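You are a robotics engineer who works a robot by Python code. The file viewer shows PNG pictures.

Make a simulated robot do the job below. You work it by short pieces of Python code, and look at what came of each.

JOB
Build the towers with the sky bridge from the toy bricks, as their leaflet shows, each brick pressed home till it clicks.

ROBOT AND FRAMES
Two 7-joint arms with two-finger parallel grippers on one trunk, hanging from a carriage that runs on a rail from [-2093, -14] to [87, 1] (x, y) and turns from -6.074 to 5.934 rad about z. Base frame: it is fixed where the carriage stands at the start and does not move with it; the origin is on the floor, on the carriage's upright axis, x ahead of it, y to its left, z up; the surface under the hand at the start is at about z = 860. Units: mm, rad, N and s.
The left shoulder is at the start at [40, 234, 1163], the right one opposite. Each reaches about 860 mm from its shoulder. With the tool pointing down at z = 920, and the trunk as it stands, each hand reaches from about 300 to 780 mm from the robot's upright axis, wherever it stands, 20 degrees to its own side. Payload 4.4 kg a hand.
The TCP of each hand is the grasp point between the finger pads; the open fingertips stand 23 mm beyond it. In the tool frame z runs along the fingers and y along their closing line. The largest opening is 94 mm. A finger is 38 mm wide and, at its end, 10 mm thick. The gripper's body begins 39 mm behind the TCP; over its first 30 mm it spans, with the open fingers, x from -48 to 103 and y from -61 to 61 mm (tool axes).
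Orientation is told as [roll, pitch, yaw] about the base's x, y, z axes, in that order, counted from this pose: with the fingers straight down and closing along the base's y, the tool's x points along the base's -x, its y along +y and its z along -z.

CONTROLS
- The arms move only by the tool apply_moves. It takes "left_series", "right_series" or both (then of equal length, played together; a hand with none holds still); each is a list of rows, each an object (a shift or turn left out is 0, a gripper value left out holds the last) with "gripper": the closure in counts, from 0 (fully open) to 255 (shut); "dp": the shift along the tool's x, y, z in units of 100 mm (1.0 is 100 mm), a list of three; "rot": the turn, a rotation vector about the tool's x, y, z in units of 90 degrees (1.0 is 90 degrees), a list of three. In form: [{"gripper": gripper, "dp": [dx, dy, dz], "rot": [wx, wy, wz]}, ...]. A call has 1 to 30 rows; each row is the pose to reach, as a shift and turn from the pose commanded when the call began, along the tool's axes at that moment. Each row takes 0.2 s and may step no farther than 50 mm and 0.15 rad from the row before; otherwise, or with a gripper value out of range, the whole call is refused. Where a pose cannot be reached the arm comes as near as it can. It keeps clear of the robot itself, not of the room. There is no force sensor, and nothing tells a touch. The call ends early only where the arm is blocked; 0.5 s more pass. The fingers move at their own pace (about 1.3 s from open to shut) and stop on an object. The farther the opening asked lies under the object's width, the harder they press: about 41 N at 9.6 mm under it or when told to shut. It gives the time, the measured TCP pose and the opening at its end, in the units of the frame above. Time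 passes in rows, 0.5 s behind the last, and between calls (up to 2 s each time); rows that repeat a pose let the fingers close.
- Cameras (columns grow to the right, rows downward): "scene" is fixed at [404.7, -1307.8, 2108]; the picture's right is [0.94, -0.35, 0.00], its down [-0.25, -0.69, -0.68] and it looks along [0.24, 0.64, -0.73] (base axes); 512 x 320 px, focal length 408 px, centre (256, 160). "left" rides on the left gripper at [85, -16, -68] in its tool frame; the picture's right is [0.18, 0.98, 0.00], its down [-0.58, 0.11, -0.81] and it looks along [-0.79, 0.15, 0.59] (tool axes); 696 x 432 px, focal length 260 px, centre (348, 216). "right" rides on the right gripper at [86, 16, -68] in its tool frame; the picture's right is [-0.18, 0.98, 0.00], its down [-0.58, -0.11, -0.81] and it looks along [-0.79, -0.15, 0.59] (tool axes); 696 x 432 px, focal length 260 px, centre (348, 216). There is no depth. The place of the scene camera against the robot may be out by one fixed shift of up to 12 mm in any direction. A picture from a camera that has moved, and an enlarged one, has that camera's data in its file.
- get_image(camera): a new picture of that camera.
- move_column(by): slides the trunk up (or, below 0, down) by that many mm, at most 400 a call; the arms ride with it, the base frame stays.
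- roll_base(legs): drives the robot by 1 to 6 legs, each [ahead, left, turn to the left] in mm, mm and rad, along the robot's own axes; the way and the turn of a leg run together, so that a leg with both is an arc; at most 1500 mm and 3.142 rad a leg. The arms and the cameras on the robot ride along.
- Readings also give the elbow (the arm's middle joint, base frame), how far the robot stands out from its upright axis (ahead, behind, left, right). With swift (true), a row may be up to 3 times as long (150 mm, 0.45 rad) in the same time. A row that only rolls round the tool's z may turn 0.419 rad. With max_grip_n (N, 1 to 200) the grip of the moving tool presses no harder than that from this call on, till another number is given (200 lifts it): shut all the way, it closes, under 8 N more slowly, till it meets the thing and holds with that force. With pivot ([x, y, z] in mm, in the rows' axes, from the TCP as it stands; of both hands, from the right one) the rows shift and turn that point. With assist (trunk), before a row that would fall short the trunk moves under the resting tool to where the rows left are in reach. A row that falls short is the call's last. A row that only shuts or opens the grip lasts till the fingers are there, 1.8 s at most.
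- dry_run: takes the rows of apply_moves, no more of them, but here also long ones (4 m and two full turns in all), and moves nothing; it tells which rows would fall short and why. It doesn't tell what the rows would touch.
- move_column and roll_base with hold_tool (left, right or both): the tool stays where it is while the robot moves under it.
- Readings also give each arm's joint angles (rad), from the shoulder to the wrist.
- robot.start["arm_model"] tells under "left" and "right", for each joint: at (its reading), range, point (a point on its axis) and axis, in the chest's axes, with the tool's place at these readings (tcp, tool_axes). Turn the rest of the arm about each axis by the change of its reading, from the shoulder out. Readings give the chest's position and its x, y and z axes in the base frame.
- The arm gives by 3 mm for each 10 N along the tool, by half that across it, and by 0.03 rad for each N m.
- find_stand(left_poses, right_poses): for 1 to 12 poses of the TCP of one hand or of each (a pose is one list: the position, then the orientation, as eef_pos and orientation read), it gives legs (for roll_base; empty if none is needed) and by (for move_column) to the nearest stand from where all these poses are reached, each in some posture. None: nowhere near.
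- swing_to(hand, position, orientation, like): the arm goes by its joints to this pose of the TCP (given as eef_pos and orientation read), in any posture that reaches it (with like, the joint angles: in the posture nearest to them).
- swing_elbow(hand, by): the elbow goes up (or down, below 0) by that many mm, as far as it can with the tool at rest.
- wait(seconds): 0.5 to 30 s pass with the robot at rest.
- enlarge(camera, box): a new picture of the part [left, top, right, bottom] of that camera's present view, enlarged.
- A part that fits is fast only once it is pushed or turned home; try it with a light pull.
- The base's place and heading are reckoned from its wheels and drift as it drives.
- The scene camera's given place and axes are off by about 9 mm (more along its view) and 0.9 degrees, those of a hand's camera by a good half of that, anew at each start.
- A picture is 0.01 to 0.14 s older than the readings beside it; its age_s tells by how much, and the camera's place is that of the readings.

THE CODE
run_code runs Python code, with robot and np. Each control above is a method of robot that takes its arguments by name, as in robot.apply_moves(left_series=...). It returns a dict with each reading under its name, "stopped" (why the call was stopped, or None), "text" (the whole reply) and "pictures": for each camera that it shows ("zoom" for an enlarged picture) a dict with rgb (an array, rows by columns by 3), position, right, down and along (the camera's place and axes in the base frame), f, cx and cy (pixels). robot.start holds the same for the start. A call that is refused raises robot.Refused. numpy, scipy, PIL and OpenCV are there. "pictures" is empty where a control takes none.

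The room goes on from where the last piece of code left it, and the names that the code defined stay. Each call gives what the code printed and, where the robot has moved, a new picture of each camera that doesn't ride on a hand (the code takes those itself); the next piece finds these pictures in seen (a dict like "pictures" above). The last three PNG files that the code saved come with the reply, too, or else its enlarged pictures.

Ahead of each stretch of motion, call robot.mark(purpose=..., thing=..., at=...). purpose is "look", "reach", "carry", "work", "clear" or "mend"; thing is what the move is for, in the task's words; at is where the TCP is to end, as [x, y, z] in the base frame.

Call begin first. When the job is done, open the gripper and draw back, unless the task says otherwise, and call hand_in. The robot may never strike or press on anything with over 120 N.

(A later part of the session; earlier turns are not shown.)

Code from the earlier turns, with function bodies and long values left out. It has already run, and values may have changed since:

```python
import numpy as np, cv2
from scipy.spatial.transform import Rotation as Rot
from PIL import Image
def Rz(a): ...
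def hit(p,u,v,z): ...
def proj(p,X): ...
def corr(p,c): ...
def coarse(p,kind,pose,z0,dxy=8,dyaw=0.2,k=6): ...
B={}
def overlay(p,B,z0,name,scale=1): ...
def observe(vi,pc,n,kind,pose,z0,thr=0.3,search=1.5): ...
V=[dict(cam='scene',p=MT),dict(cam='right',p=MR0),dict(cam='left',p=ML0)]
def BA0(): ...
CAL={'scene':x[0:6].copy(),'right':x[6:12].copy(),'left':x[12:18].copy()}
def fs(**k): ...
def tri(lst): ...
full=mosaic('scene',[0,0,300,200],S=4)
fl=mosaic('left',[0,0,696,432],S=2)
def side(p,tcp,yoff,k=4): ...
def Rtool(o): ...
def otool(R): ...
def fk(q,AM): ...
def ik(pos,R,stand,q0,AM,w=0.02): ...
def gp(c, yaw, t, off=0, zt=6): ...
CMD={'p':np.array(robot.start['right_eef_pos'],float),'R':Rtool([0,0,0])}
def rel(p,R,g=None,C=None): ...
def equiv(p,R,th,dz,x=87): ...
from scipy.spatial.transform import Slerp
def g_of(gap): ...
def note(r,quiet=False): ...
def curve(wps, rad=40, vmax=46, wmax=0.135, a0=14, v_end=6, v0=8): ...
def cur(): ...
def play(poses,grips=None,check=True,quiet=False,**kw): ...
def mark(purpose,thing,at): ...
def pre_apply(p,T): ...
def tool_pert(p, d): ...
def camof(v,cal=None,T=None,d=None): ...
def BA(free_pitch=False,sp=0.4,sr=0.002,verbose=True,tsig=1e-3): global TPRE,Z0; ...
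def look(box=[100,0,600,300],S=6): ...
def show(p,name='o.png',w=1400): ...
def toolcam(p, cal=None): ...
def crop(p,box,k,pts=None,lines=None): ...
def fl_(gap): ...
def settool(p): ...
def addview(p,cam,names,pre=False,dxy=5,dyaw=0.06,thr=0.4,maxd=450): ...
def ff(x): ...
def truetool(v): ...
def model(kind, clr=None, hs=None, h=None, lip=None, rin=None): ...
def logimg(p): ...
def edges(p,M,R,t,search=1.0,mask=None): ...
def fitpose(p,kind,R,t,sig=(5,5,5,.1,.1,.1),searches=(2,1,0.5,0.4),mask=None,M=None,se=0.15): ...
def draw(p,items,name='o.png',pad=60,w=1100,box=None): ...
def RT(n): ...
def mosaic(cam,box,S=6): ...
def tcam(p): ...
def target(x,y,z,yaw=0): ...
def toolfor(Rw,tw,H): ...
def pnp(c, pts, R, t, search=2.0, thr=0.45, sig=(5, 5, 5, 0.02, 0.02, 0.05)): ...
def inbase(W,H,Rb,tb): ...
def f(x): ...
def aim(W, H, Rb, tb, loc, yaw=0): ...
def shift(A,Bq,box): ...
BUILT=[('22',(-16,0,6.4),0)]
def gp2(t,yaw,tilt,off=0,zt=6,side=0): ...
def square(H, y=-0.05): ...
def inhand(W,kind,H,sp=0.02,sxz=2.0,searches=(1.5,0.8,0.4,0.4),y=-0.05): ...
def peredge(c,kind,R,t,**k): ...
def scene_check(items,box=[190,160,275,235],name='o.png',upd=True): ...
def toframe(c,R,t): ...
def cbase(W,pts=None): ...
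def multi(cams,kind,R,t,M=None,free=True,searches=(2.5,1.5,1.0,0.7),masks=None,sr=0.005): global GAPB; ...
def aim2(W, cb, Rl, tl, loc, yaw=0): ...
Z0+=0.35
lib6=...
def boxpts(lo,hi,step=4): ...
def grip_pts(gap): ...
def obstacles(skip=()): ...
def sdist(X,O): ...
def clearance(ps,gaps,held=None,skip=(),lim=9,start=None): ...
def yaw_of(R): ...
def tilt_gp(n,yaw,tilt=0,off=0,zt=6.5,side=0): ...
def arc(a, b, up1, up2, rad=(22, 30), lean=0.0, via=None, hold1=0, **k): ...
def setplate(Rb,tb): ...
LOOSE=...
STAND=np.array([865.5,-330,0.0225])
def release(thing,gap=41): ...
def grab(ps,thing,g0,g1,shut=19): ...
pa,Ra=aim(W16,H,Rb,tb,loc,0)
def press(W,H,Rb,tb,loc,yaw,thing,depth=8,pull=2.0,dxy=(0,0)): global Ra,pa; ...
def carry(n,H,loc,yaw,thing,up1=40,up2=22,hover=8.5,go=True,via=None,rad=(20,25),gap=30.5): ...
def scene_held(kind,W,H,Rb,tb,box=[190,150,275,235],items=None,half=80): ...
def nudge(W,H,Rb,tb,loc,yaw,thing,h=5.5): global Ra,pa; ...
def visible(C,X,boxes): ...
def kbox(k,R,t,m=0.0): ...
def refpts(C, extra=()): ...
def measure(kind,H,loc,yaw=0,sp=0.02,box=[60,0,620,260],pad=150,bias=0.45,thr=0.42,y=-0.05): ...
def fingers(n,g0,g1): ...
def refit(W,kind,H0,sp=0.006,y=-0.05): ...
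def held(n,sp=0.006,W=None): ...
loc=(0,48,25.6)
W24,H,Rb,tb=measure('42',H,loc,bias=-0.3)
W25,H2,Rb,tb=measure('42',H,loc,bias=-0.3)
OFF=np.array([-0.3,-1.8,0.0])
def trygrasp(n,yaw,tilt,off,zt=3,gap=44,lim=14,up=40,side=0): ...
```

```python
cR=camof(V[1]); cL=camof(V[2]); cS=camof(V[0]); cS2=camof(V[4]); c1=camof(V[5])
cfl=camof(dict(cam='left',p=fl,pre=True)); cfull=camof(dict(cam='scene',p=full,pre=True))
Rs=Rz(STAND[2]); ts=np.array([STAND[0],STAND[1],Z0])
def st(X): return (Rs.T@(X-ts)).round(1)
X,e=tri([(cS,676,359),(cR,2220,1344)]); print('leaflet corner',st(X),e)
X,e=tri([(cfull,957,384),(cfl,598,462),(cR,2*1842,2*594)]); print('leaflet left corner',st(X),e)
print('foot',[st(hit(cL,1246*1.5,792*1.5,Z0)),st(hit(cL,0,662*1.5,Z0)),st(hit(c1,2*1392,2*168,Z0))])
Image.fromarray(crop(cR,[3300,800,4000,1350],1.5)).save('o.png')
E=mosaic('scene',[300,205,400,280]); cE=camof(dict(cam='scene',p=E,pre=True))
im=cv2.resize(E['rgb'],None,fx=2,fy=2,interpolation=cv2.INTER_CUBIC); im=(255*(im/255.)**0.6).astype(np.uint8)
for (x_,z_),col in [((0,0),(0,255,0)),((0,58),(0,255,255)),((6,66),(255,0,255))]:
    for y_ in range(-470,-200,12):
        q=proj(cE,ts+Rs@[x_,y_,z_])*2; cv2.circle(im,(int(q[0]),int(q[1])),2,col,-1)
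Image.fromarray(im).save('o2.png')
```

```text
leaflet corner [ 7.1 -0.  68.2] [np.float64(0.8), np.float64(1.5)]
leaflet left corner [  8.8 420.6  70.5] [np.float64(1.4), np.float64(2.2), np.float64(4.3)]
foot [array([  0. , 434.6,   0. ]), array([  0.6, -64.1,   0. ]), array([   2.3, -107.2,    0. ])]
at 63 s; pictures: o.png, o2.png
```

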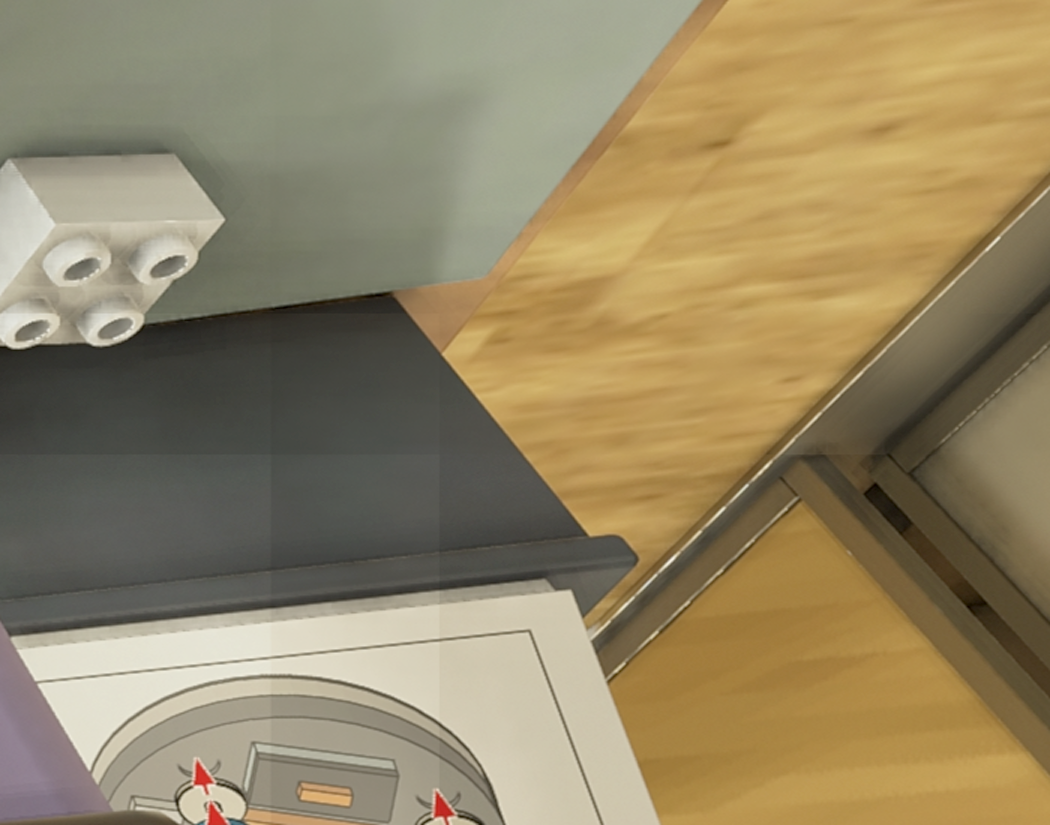

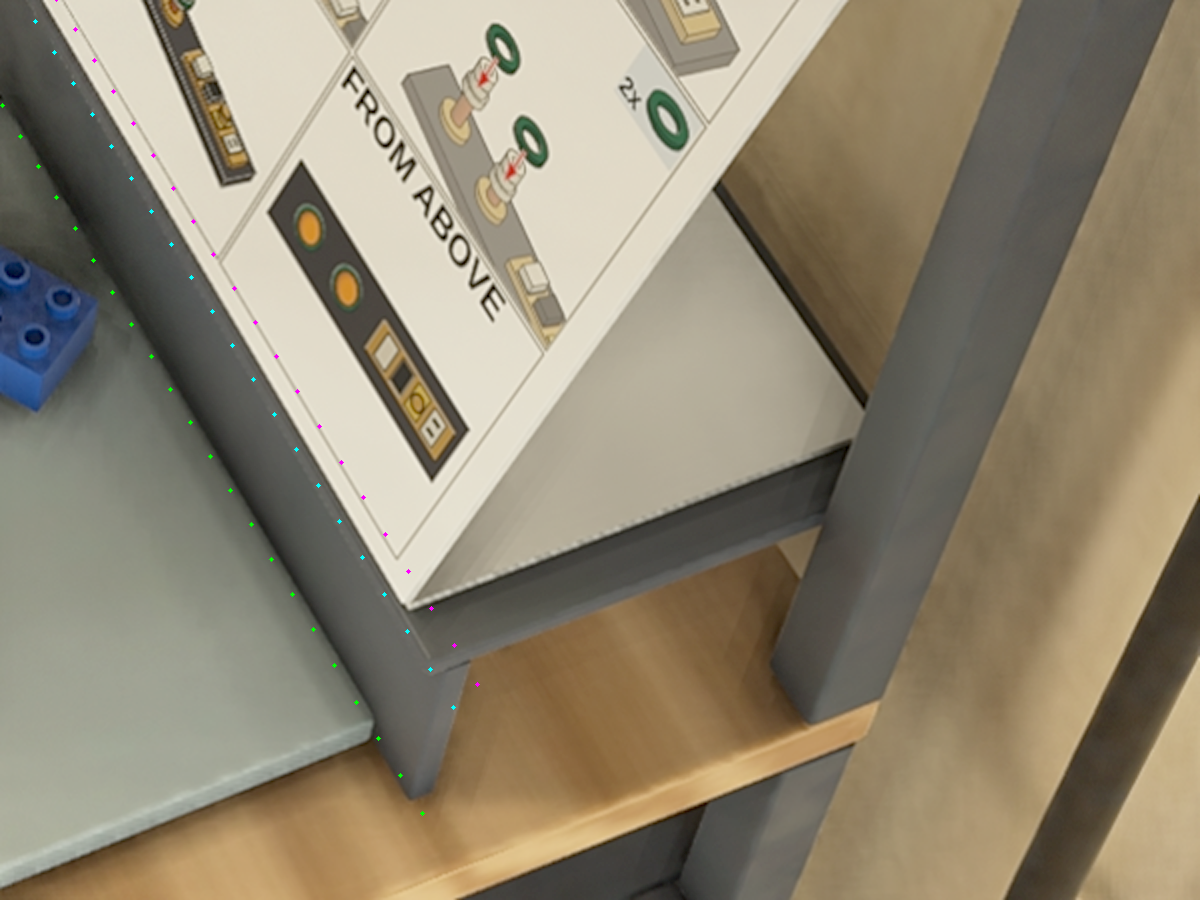

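```python
pg,Rg=tilt_gp('blueL1',B['blueL1']['pose'][2],18,7,3)
ph=pg-OFF+[-4,3,28]
ps=arc((pa,Ra),(ph,Rg),36,22,rad=(14,22),v_end=5)
clearance(ps,fingers(len(ps),74,44),start=(pa,Ra),lim=12)
release('blue 2x4 brick',74)
mark('reach','blue 2x4 brick',pg)
play(ps,[g_of(g) for g in fingers(len(ps),74,44)])
def hoverlook(n,others=(),box=[60,0,620,260]):
    W=look(box); c=corr(W,CAL['right']); kind=B[n]['kind']
    pose,s=coarse(c,kind,B[n]['pose'],Z0,dxy=6,dyaw=0.04)
    R,t,i=fitpose(c,kind,Rz(pose[2]),np.array([pose[0],pose[1],Z0]),sig=(4,4,3,.004,.004,.05),searches=(1.5,1,0.5,0.4))
    print(n,'seen',t.round(1),Rot.from_matrix(R).as_euler('xyz'),i['inl'],'/',i['n'],'map',B[n]['pose'],'pic tcp-cmd',(W['tcp']-CMD['p']).round(1))
    im=draw(c,[(kind,R,t,(0,255,0))],box=(0,0,W['rgb'].shape[1],W['rgb'].shape[0]),w=1400,name=None); k=1400/W['rgb'].shape[1]
    Rs=Rz(STAND[2]); ts=np.array([STAND[0],STAND[1],Z0])+(t-RT(n)[1])
    for (x_,z_),col in [((0,0),(0,255,0)),((0,58),(0,255,255))]:
        for y_ in range(-470,470,6):
            X=ts+Rs@[x_,y_,z_]
            if (X-c['position'])@c['along']>10:
                q=proj(c,X)*k
                if abs(q).max()<1e4: cv2.circle(im,(int(q[0]),int(q[1])),2,col,-1)
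    Image.fromarray(im).save('o.png')
    return W,R,t
W26,R,t=hoverlook('blueL1',box=[0,0,696,300])
```

```text
rows 11 clearances {('finger', 'built2 studs'): (10.5, 0.3), ('finger', 'built4'): (5.1, 0.7), ('finger', 'built4 studs'): (7.4, 1.3), ('finger', 'blueL1 studs'): (10.9, 11)}
t 66.2 tcp [ 816.9 -600.6  933.9] err [-0.45 -3.21  2.07] rot err mrad [-2.4 -1.6  1.2] gap 44.3 stopped None q [ 1.34  1.5  -1.6   0.78  1.51 -1.16  0.86] chest z 1158.8
blueL1 seen [ 828.8 -613.4  872.4] [ 0.002  0.001 -0.981] 137 / 211 map [ 828.881 -613.92    -0.982] pic tcp-cmd [-1.3 -2.9  1.8]
at 66 s; pictures: scene, o.png
```

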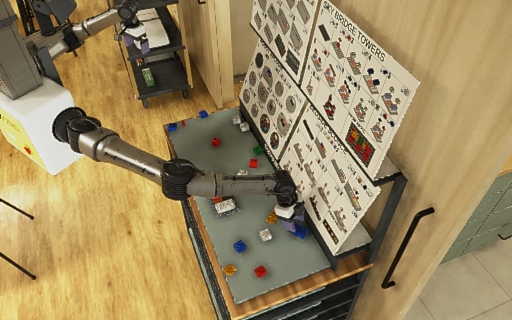

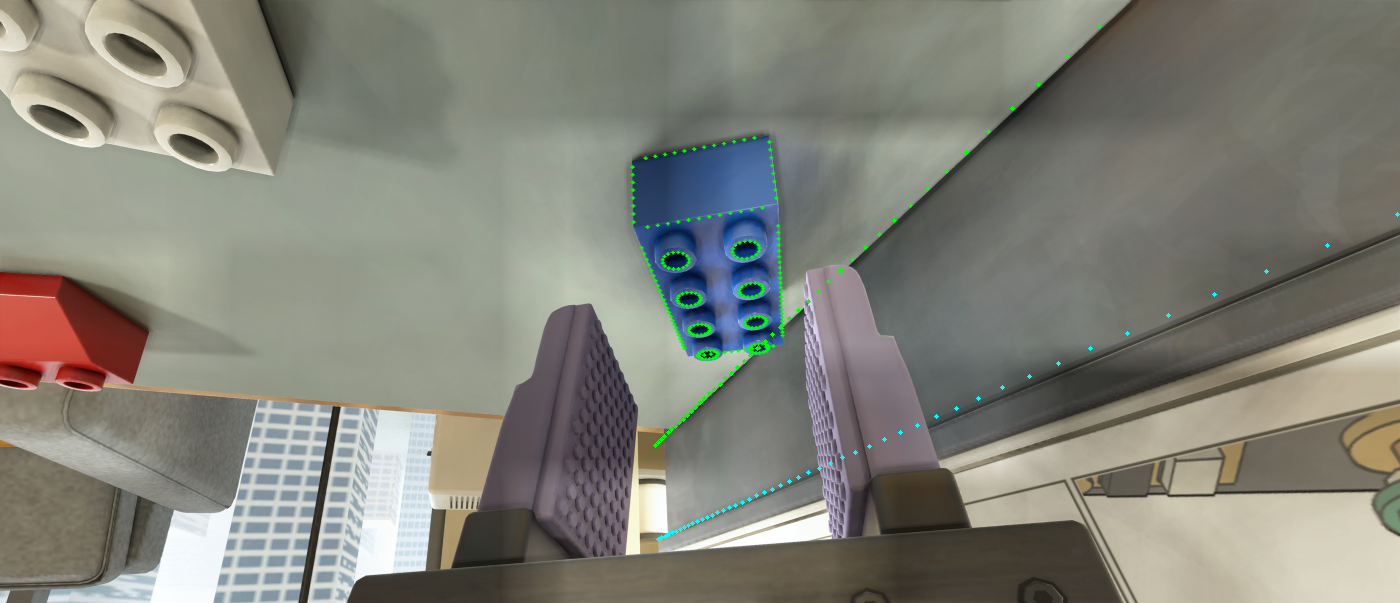

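```python
lib6=lib6.replace("np.array([0,-480,0]),np.array([100,480,58])","np.array([1,-480,0]),np.array([100,480,66])").replace("ts+Rs@[3,0,58]","ts+Rs@[5,0,64]"); exec(lib6)
def descend(W,R,t,n,dyaw,tilt,off,zt,shut,thing,side=0):
    yaw=Rot.from_matrix(R).as_euler('xyz')[2]+dyaw
    pg,Rg=gp2(t,yaw,np.radians(tilt),off,zt,side); pc=CMD['p']+(pg-W['tcp']); Rc=Rg@W['Rt'].T@CMD['R']; print('step',(pc-CMD['p']).round(1))
    c=cur(); mid=np.array([pc[0],pc[1],c[0][2]-0.4*(c[0][2]-pc[2])])
    ps=curve([c,(mid,Rc),(pc,Rc)],rad=8,v_end=3,a0=10); mark('reach',thing,pg)
    play(ps+[ps[-1]],[None]*len(ps)+[g_of(shut)])
descend(W26,R,t,'blueL1',0,18,7,3,19,'blue 2x4 brick')
W27,H=held('blueL1')
cs=scene_check(BUILT[2:])
```

```text
step [  4.9  -1.4 -30.5]
t 67.8 tcp [ 823.1 -601.9  904. ] err [ 0.84 -3.1   2.68] rot err mrad [ 0.2 -5.4 -0.9] gap 30.8 stopped None q [ 1.27  1.44 -1.67  0.68  1.63 -1.07  0.82] chest z 1163.8
expected [-5.59 -0.05 31.44] in hand [-4.76  0.06 33.8 ] 122 / 194 [-0.001  0.156 -0.002 -0.004  0.     0.002]
studs only [-5.56 -0.08 34.38] 8 0.012
plate [ 623.345 -378.595  873.083] 0.0177 16 0.048
42 (0, 48, 6.4) []
42 (0, -48, 6.4) [[0.06, 0.03], [0.0, 0.07], [-0.08, 0.14], [0.11, 0.04], [0.04, -0.03], [0.02, -0.02], [0.12, 0.1], [0.13, -0.01]]
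42 (0, 48, 25.6) []
at 68 s; pictures: scene, o2.png, o.png
```

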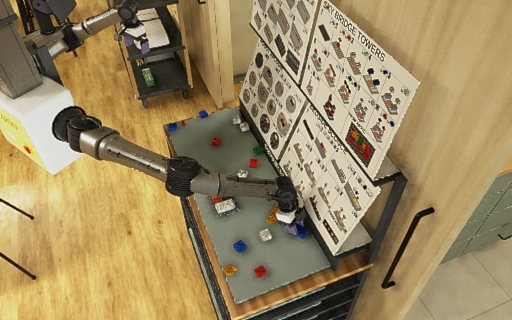

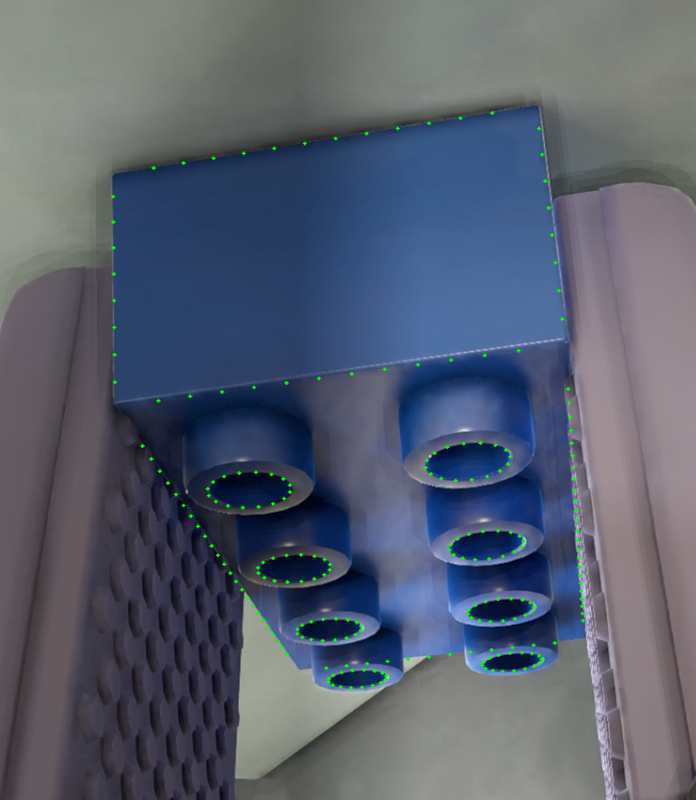

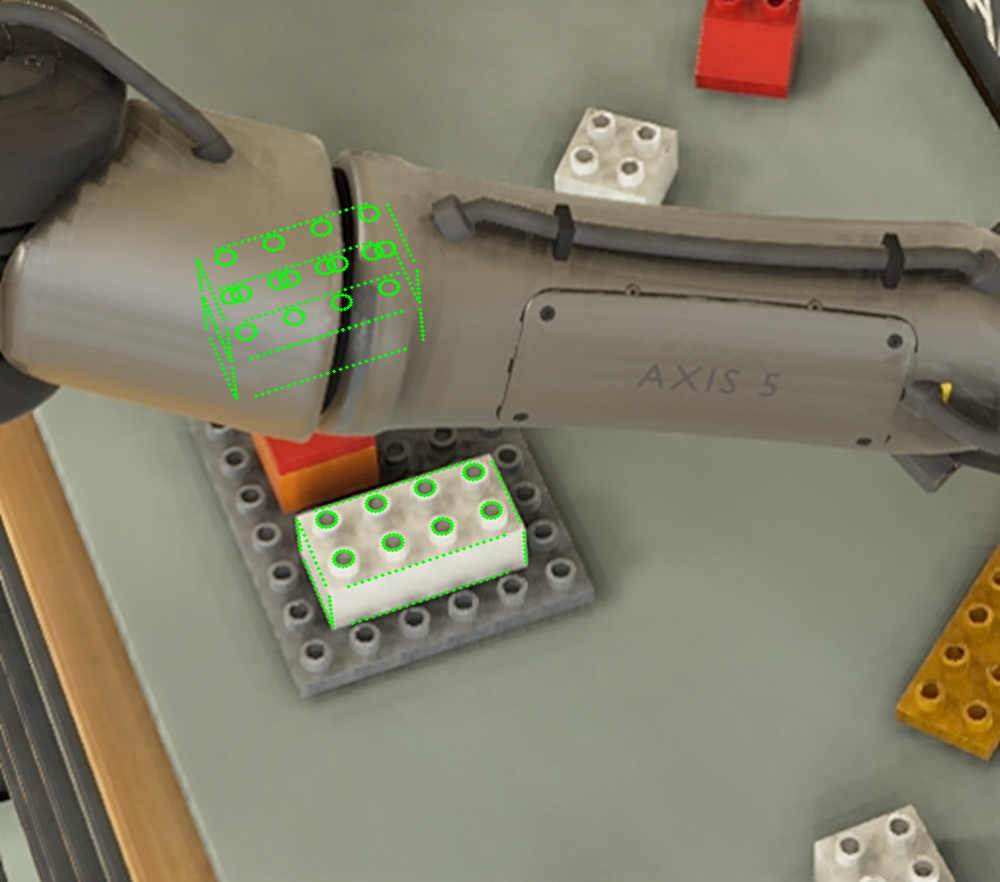

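```python
def carry(n,H,loc,yaw,thing,up1=40,up2=22,hover=8.0,go=True,via=None,rad=(20,25),gap=30.5,away=(0,0),lim=9):
    Rw,tw=target(*loc,yaw); pt,Rt=toolfor(Rw,tw,H); ph=pt+[0,0,hover]-OFF; c=cur()
    w=[c,(c[0]+[away[0],away[1],up1],c[1])]
    if via is not None: w.append((np.asarray(via,float),Slerp([0,1],Rot.from_matrix(np.array([c[1],Rt])))(0.5).as_matrix()))
    w+=[(ph+[0,0,up2+3],Rt),(ph+[0,0,9],Rt)]
    ps=curve(w,rad=[rad[0]]+([60] if via is not None else [])+[rad[1]],v_end=7)+[(ph+[0,0,z],Rt) for z in(4.5,2,0.7,0)]
    print('tool',pt,otool(Rt)); clearance(ps,gap,held=(B[n]['kind'],H),skip=(n,),lim=lim)
    if go:
        LOOSE.remove(n); mark('carry',thing,pt); play(ps)
    return ps
loc=(0,-48,25.6); OFF=np.array([-0.5,-2.0,0.3])
carry('blueL1',H,loc,0,'blue 2x4 brick',up1=55,up2=22,away=(-10,6),go=False,lim=12);
```

```text
tool [ 609.278 -427.021  929.384] [ 0.004 -0.312  0.015]
rows 16 clearances {('finger', 'mat'): (5.1, 0.3), ('body', 'strip'): (10.6, 0.3), ('body', 'leaflet'): (7.2, 0.3), ('brick', 'mat'): (2.0, 0.3), ('brick', 'built3 studs'): (4.0, 16), ('finger', 'built1'): (8.6, 16), ('finger', 'built3 studs'): (7.3, 16), ('brick', 'built3'): (8.0, 16), ('finger', 'built3'): (10.9, 16)}
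at 68 s; pictures: none, as the robot has not moved
```

```python
carry('blueL1',H,loc,0,'blue 2x4 brick',up1=55,up2=22,away=(-10,6))
W28,H,Rb,tb=measure('42',H,loc,bias=-0.4)
out,d=scene_held('42',W28,H,Rb,tb)
```

```text
tool [ 609.278 -427.021  929.384] [ 0.004 -0.312  0.015]
rows 16 clearances {('finger', 'mat'): (5.1, 0.3), ('body', 'leaflet'): (7.2, 0.3), ('brick', 'mat'): (2.0, 0.3), ('brick', 'built3 studs'): (4.0, 16), ('finger', 'built3 studs'): (7.3, 16), ('finger', 'built1'): (8.6, 16), ('brick', 'built3'): (8.0, 16)}
t 71.3 tcp [ 610.9 -425.6  936.8] err [ 1.12 -0.58 -0.28] rot err mrad [ 4.3 -1.5 -0.1] gap 30.8 stopped None q [ 1.46  2.12 -1.74  2.07  1.33 -1.03  0.56] chest z 1163.2
plate [ 621.3 -380.5  872.4] [ 0.001 -0.001  0.019] {'n': 24, 'med': 0.033, 'mx': 0.29} of 27 sd [0.026 0.015 0.024]
in hand [-4.54  0.1  33.66] shift [-0.241  0.199  0.068 -0.005  0.001  0.002] 138 / 194 sd [0.19  0.045 0.077]
BRICK - TARGET [1.24 1.75 8.07] [ 0.001 -0.001 -0.004] pic tcp-cmd [-1.5 -2.2 -0.3]
scene plate [ 623.44 -378.67  873.08] 12 0.042
farther along the hand camera ray by [-0.06 -0.27 -0.26]
at 71 s; pictures: scene, o.png, o2.png
```

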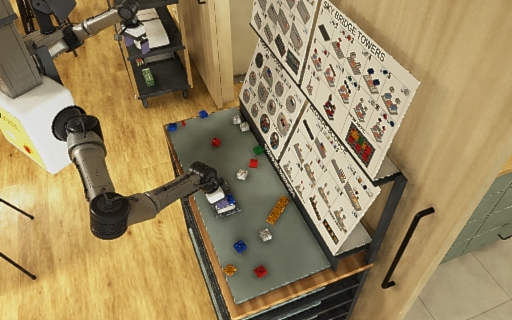

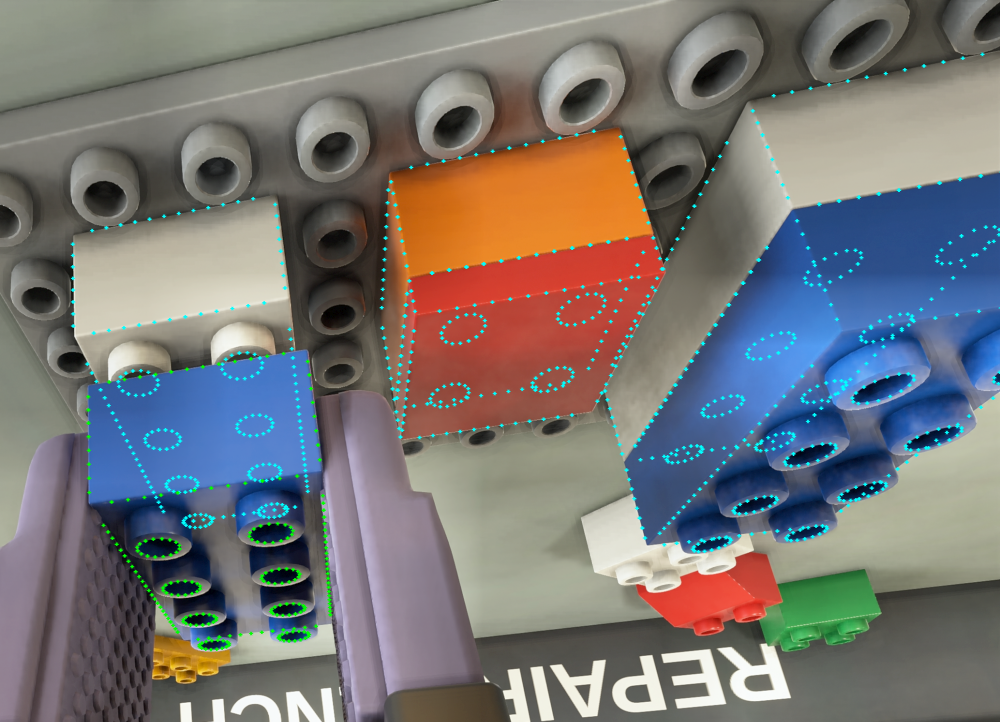

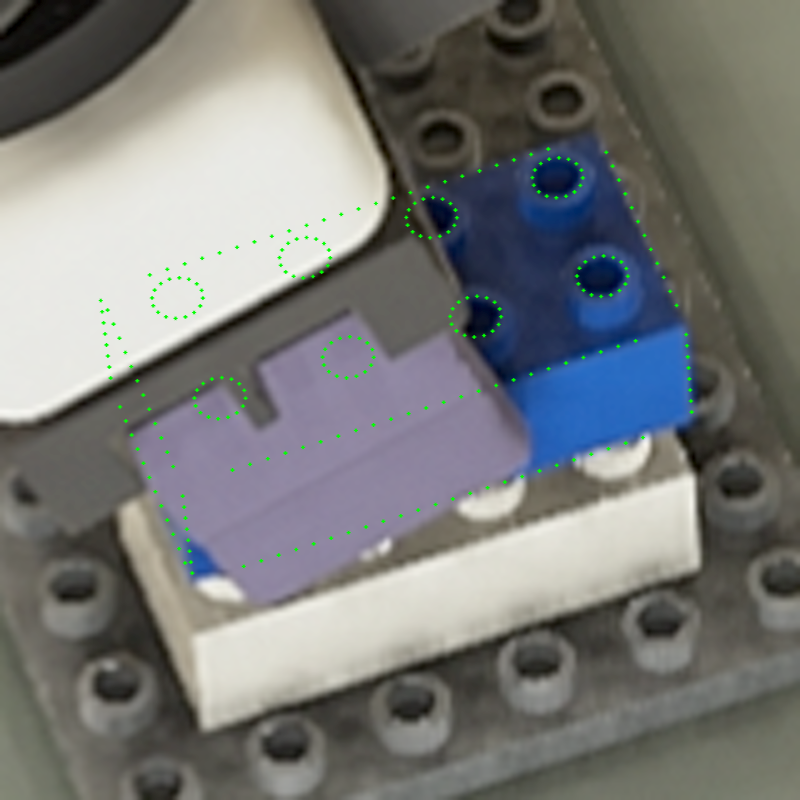

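```python
H=(H[0],H[1]-0.2*W28['Rt'].T@Rb@d)
nudge(W28,H,Rb,tb,loc,0,'blue 2x4 brick')
W29,H,Rb,tb=measure('42',H,loc,bias=-0.2)
out,d=scene_held('42',W29,H,Rb,tb)
```

```text
correction [-0.98 -1.8  -2.66]
t 72.1 tcp [ 610.3 -426.9  934.2] err [ 1.51 -0.07 -0.23] rot err mrad [-2.9  0.2  2.9] gap 30.8 stopped None q [ 1.45  2.13 -1.73  2.07  1.34 -1.04  0.54] chest z 1157.8
plate [ 622.3 -379.3  872.2] [0.002 0.    0.021] {'n': 19, 'med': 0.03, 'mx': 0.26} of 22 sd [0.026 0.017 0.025]
in hand [-4.63  0.1  33.74] shift [-0.064  0.188  0.05  -0.004 -0.     0.002] 135 / 195 sd [0.164 0.043 0.068]
BRICK - TARGET [ 0.18 -0.19  5.08] [-0.005  0.002  0.004] pic tcp-cmd [-0.2 -1.2 -0.9]
scene plate [ 623.42 -378.65  873.08] 14 0.076
farther along the hand camera ray by [-0.17 -0.01]
at 72 s; pictures: scene, o.png, o2.png
```

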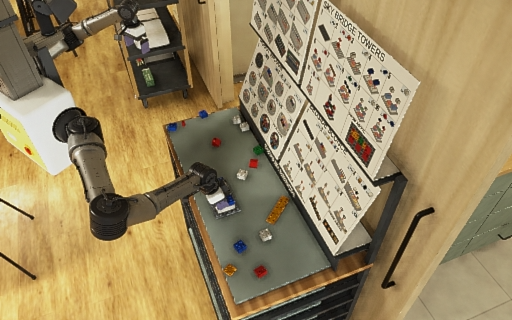

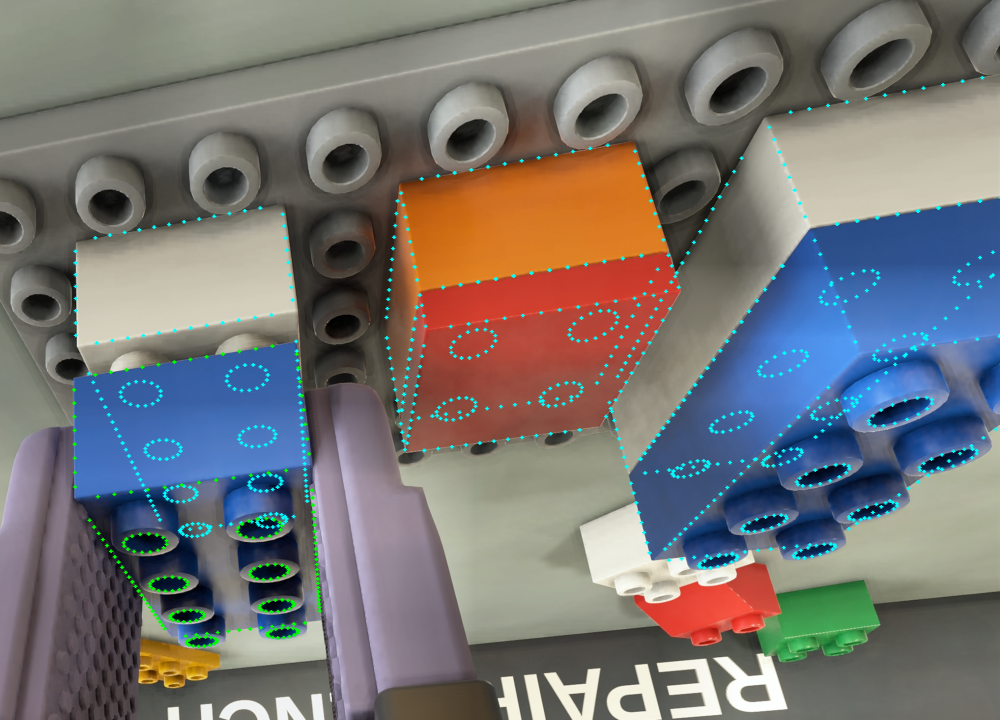

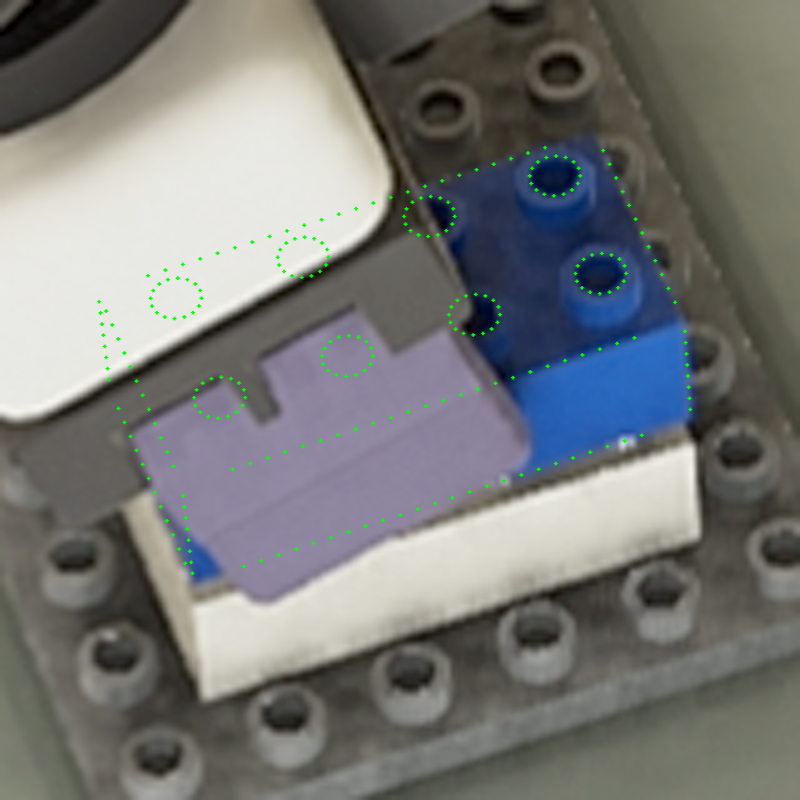

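```python
press(W29,H,Rb,tb,loc,0,'blue 2x4 brick',depth=11)
W30,H2,Rb,tb=measure('42',H,loc,bias=-0.2)
```

```text
t 74.2 tcp [ 611.2 -430.1  933.4] err [ 2.64 -3.36  2.07] rot err mrad [ 1.3 -5.   6.1] gap 30.8 stopped None q [ 1.44  2.13 -1.73  2.07  1.34 -1.02  0.54] chest z 1157.6
plate [ 622.8 -378.7  871.9] [ 0.    -0.001  0.021] {'n': 19, 'med': 0.031, 'mx': 0.27} of 22 sd [0.025 0.017 0.024]
in hand [-4.59  0.09 33.71] shift [-0.214  0.179  0.115 -0.005  0.001  0.001] 136 / 193 sd [0.171 0.043 0.07 ]
BRICK - TARGET [-0.16 -0.92  4.18] [ 0.003 -0.002  0.004] pic tcp-cmd [ 0.1 -1.6  1. ]
at 74 s; pictures: scene, o.png
```

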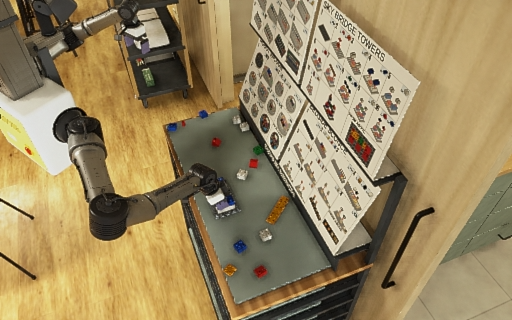

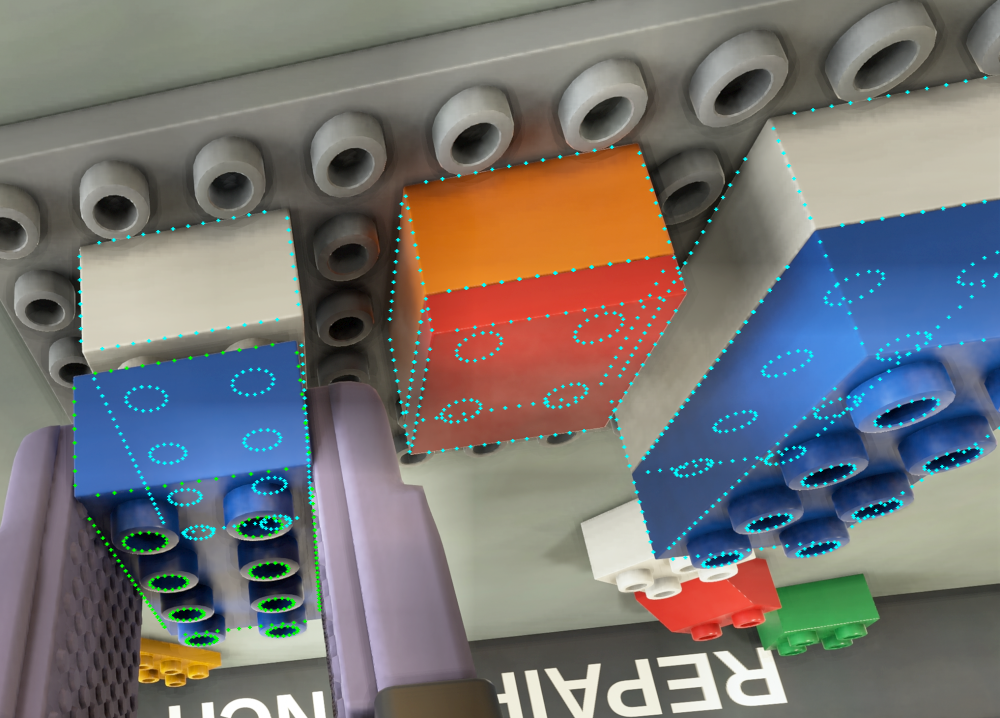

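```python
H=H2
def slide(W,H,Rb,tb,loc,yaw,thing,h=2.2,gain=1.1,purpose='work'):
    global pa,Ra
    p,R=aim(W,H,Rb,tb,np.array(loc,float),yaw); dxy=(p-CMD['p'])[:2]*gain; print('slide',dxy.round(2))
    pa=np.array([CMD['p'][0]+dxy[0],CMD['p'][1]+dxy[1],pa[2]]); Ra=CMD['R']
    mark(purpose,thing,pa+OFF); c0=CMD['p']
    play([(np.array([*(c0[:2]+dxy*0.5),pa[2]+h+0.4]),Ra),(pa+[0,0,h],Ra)])
slide(W30,H,Rb,tb,loc,0,'blue 2x4 brick',purpose='mend')
W31,H2,Rb,tb=measure('42',H,loc,bias=-0.2)
```

```text
slide [0.21 1.2 ]
t 74.9 tcp [ 611.1 -429.9  933.4] err [ 2.34 -4.36  1.87] rot err mrad [ 1.3 -3.   6.1] gap 30.8 stopped None q [ 1.44  2.13 -1.73  2.07  1.34 -1.02  0.54] chest z 1158.5
plate [ 622.9 -378.7  871.8] [0.001 0.    0.021] {'n': 19, 'med': 0.031, 'mx': 0.29} of 22 sd [0.026 0.017 0.024]
in hand [-4.61  0.08 33.72] shift [-0.161  0.176  0.096 -0.004 -0.     0.002] 131 / 194 sd [0.176 0.044 0.072]
BRICK - TARGET [-0.37 -0.76  4.22] [ 0.002 -0.002  0.003] pic tcp-cmd [-0.2 -2.6  0.8]
at 75 s; pictures: scene, o.png
```

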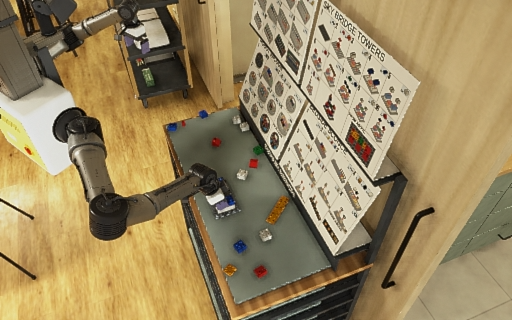

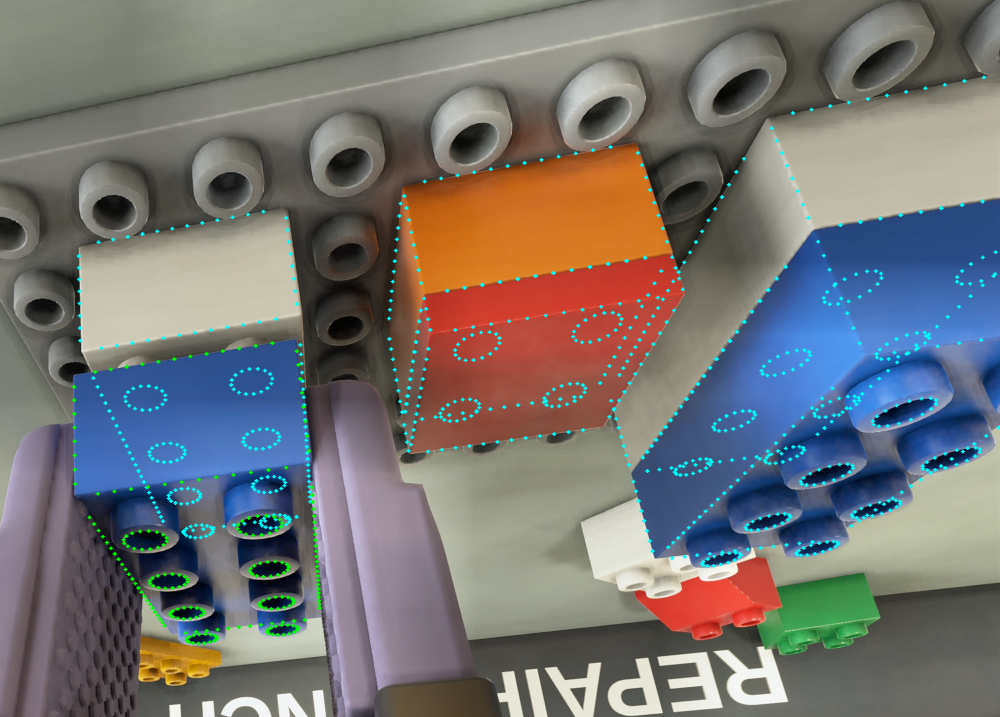

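```python
mark('mend','blue 2x4 brick',pa+[0,0,5])
pa=pa+[-0.1,-0.5,0]
play([(pa+[0,0,4.6],Ra),(pa+[0,0,5.2],Ra)])
W32,H,Rb,tb=measure('42',H2,loc,bias=-0.2)
```

```text
t 75.6 tcp [ 609.9 -427.7  934.3] err [ 1.24 -1.66 -0.23] rot err mrad [ 1.2 -2.   8.1] gap 30.8 stopped None q [ 1.44  2.13 -1.72  2.07  1.35 -1.02  0.54] chest z 1158.5
plate [ 623.1 -379.5  873.1] [ 0.    -0.002  0.021] {'n': 19, 'med': 0.027, 'mx': 0.25} of 22 sd [0.025 0.016 0.024]
in hand [-4.62  0.08 33.73] shift [-0.161  0.175  0.095 -0.004 -0.     0.002] 136 / 195 sd [0.169 0.044 0.07 ]
BRICK - TARGET [-0.61 -0.5   5.24] [ 0.002 -0.     0.004] pic tcp-cmd [-0.2 -2.6  0.1]
at 76 s; pictures: scene, o.png
```

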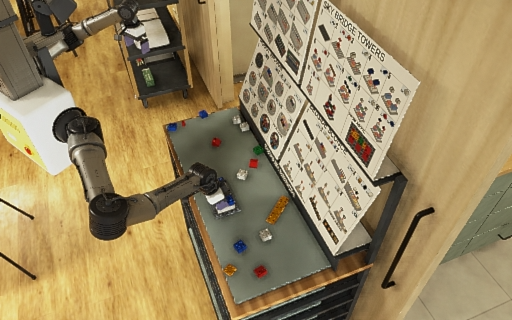

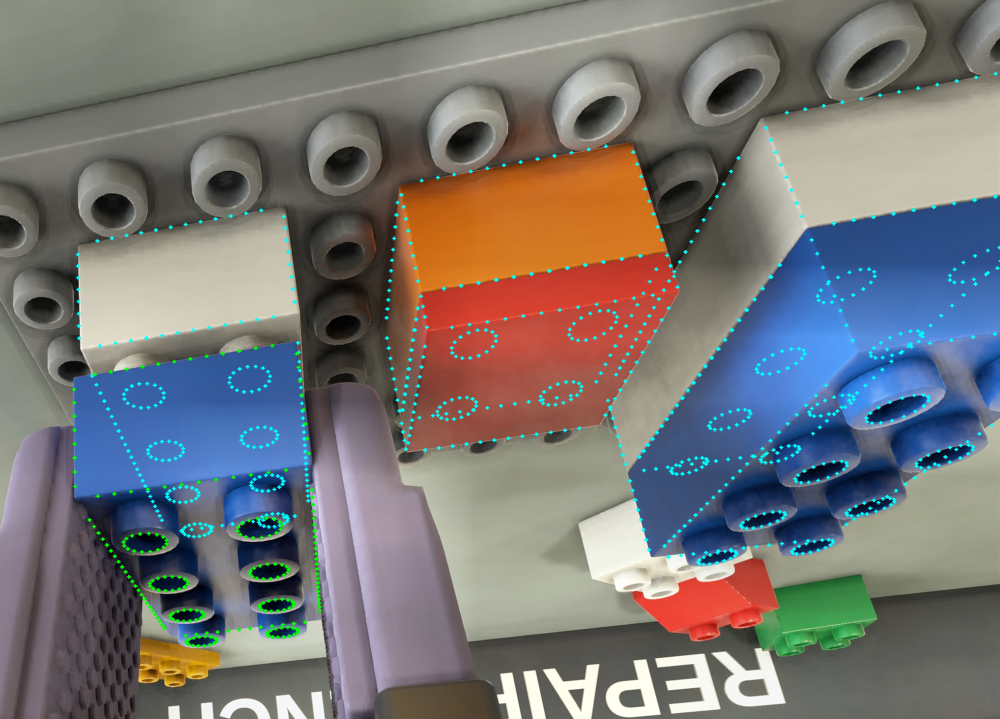

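```python
def seat(W,H,Rb,tb,loc,yaw,thing,gain=1.0,rg=0.5,purpose='carry',dxy=(0,0)):
    global pa,Ra
    p,R=aim(W,H,Rb,tb,np.array(loc,float)+[dxy[0],dxy[1],0],yaw)
    rv=Rot.from_matrix(R@CMD['R'].T).as_rotvec(); Ra=Rot.from_rotvec(rv*rg).as_matrix()@CMD['R']
    pb=p+R@H[1]; pb0=CMD['p']+CMD['R']@H[1]; pb[:2]=pb0[:2]+gain*(pb-pb0)[:2]; pa=pb-Ra@H[1]
    h=CMD['p'][2]-pa[2]; print('correction',(pa-CMD['p']).round(2))
    zs=([6.3] if h>7 else [])+[min(5.2,h),3.8,2.2]
    mark(purpose,thing,pa+OFF); play([(pa+[0,0,z],Ra) for z in zs])
def push(thing,depth=8,pull=2.0):
    zs=[-1.0]
    while zs[-1]-3.5>-depth+1.0: zs.append(zs[-1]-3.5)
    zs+=[-depth,-depth,-depth/4,pull]
    mark('work',thing,pa+OFF); play([(pa+[0,0,z],Ra) for z in zs])
seat(W32,H,Rb,tb,loc,0,'blue 2x4 brick',purpose='mend')
W33,H2,Rb,tb=measure('42',H,loc,bias=-0.2)
```

```text
correction [ 0.61  0.58 -5.24]
t 76.4 tcp [ 610.4 -426.9  931.4] err [ 1.12 -1.43 -0.09] rot err mrad [-1.5 -1.2 -2.1] gap 30.8 stopped None q [ 1.44  2.12 -1.73  2.07  1.34 -1.02  0.56] chest z 1158.6
plate [ 623.7 -378.9  872.8] [ 0.    -0.003  0.019] {'n': 20, 'med': 0.027, 'mx': 0.28} of 23 sd [0.023 0.016 0.022]
in hand [-4.59  0.08 33.71] shift [-0.208  0.174  0.108 -0.005  0.     0.002] 136 / 195 sd [0.17  0.044 0.07 ]
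BRICK - TARGET [0.18 0.17 3.5 ] [ 0.002  0.    -0.003] pic tcp-cmd [ 0.4 -1.7  1.1]
at 76 s; pictures: scene, o.png
```

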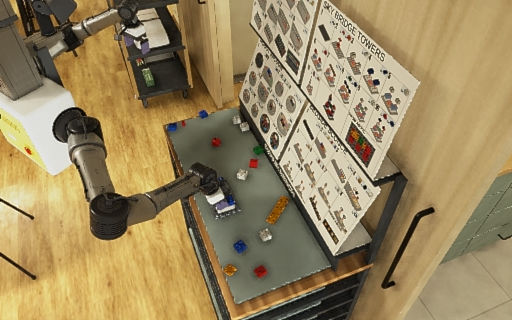

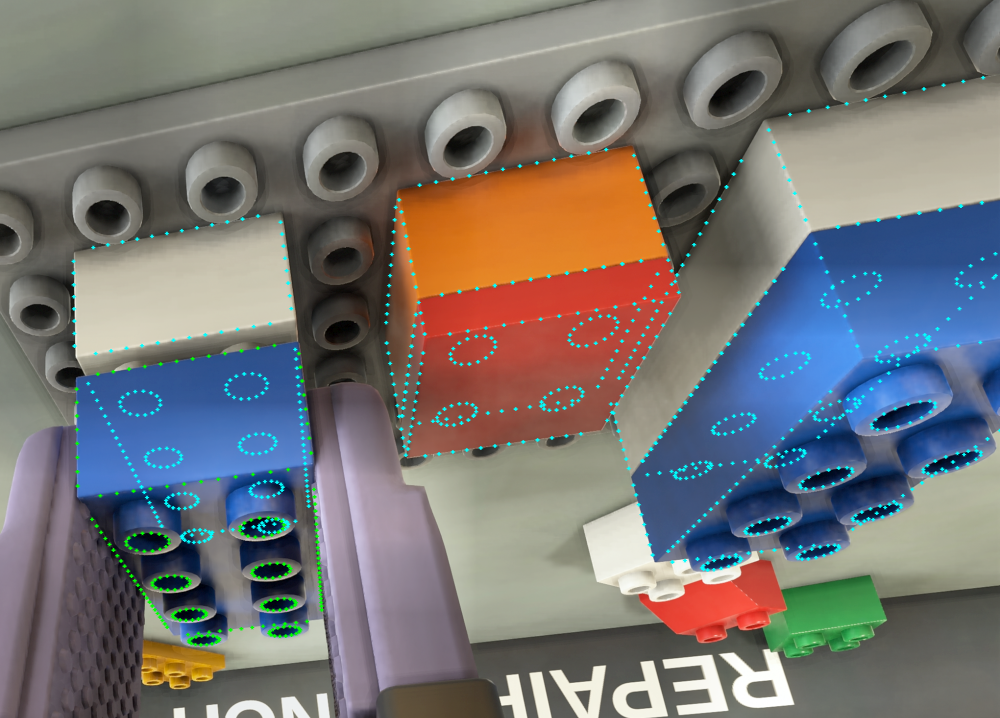

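```python
push('blue 2x4 brick',depth=11)
W34,H2,Rb,tb=measure('42',H,loc,bias=-0.2)
```

```text
t 78.1 tcp [ 611.1 -426.   930.9] err [ 1.82 -0.53 -0.39] rot err mrad [-1.5 -1.2 -0.1] gap 30.8 stopped None q [ 1.46  2.12 -1.74  2.07  1.33 -1.03  0.56] chest z 1158.8
plate [ 623.7 -378.9  875.3] [-0.     0.003  0.018] {'n': 20, 'med': 0.029, 'mx': 0.25} of 23 sd [0.023 0.016 0.023]
in hand [-4.43  0.08 33.57] shift [-0.397  0.182  0.197 -0.005  0.     0.002] 129 / 195 sd [0.174 0.044 0.072]
BRICK - TARGET [0.08 0.16 0.3 ] [ 0.001 -0.003 -0.002] pic tcp-cmd [ 0.7 -1.7  0.6]
at 78 s; pictures: scene, o.png
```

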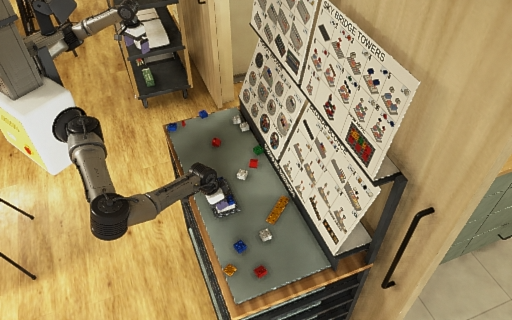

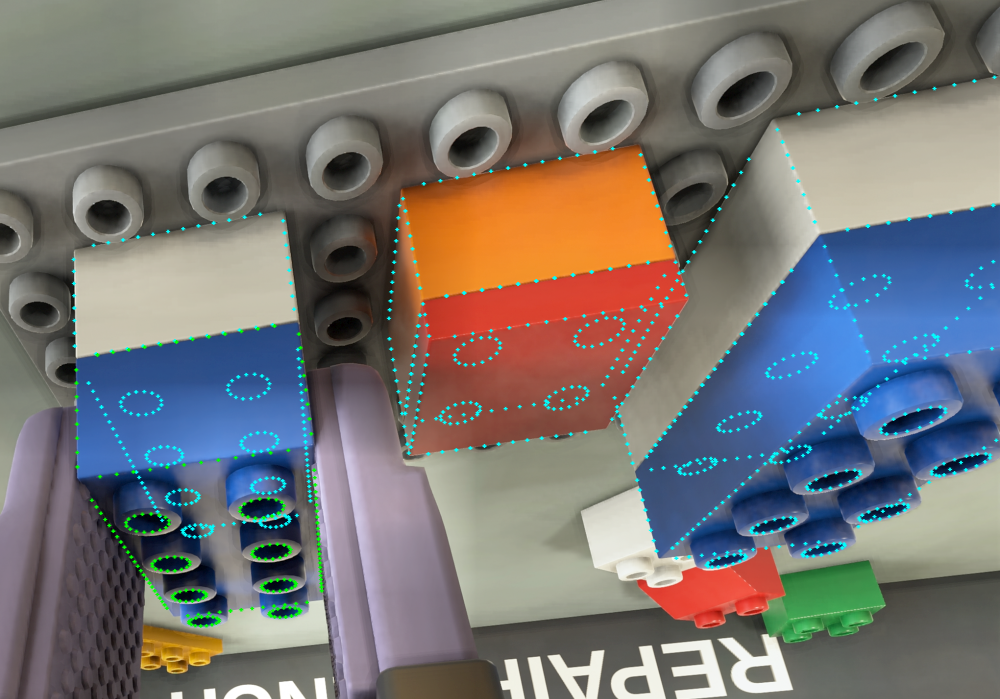

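```python
BUILT.append(('42',loc,0)); setplate(Rb,tb)
OFF=np.array([-0.5,-2.1,0.3])
def plan_pick(n,yaw,g0,g1,up1=30,up2=46,zt=4,tilt=0,off=0,rad=(14,22),via=None,lim=8,side=0):
    pg,Rg=tilt_gp(n,yaw,tilt,off,zt,side)
    ps=arc((pa,Ra),(pg-OFF,Rg),up1,up2,rad=rad,v_end=4,via=via)
    clearance(ps,fingers(len(ps),g0,g1),start=(pa,Ra),lim=lim)
    print(robot.dry_run(right_series=[rel(*p) for p in ps[:30]])['text']); return ps
ps=plan_pick('white1',B['white1']['pose'][2],39,48,up1=28)
release('blue 2x4 brick',39)
grab(ps,'white 2x2 brick',39,48)
W35,H=held('white1')
cs=scene_check(BUILT[4:])
```

```text
rows 9 clearances {('finger', 'built0 studs'): (6.9, 0.3), ('finger', 'built1'): (3.3, 0.3), ('finger', 'built3 studs'): (7.5, 0.3), ('finger', 'built5'): (1.5, 1.3), ('finger', 'built5 studs'): (2.3, 1.3), ('finger', 'white1'): (7.9, 7.7), ('finger', 'mat'): (4.0, 9)}
every row is in reach
t 82.2 tcp [ 718.  -590.8  899.5] err [ 1.32 -2.13 -0.28] rot err mrad [ 0.1 -1.   1.8] gap 30.9 stopped None q [ 1.37  1.71 -1.77  1.03  1.81 -1.24 -0.22] chest z 1159.2
expected [ 0.   -0.05 27.  ] in hand [ 2.97  0.03 26.09] 69 / 114 [-0.024  0.115  0.027 -0.003 -0.     0.003]
studs only [ 2.33  0.28 26.48] 4 0.026
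plate [ 622.894 -378.687  873.082] 0.017 9 0.107
42 (0, 48, 25.6) [[0.02, -0.32], [-0.03, 0.24], [0.01, -0.06], [-0.1, -0.11], [-0.13, -0.24], [0.1, 0.02], [-0.03, -0.13], [-0.09, -0.14]]
42 (0, -48, 25.6) []
at 82 s; pictures: scene, o2.png, o.png
```

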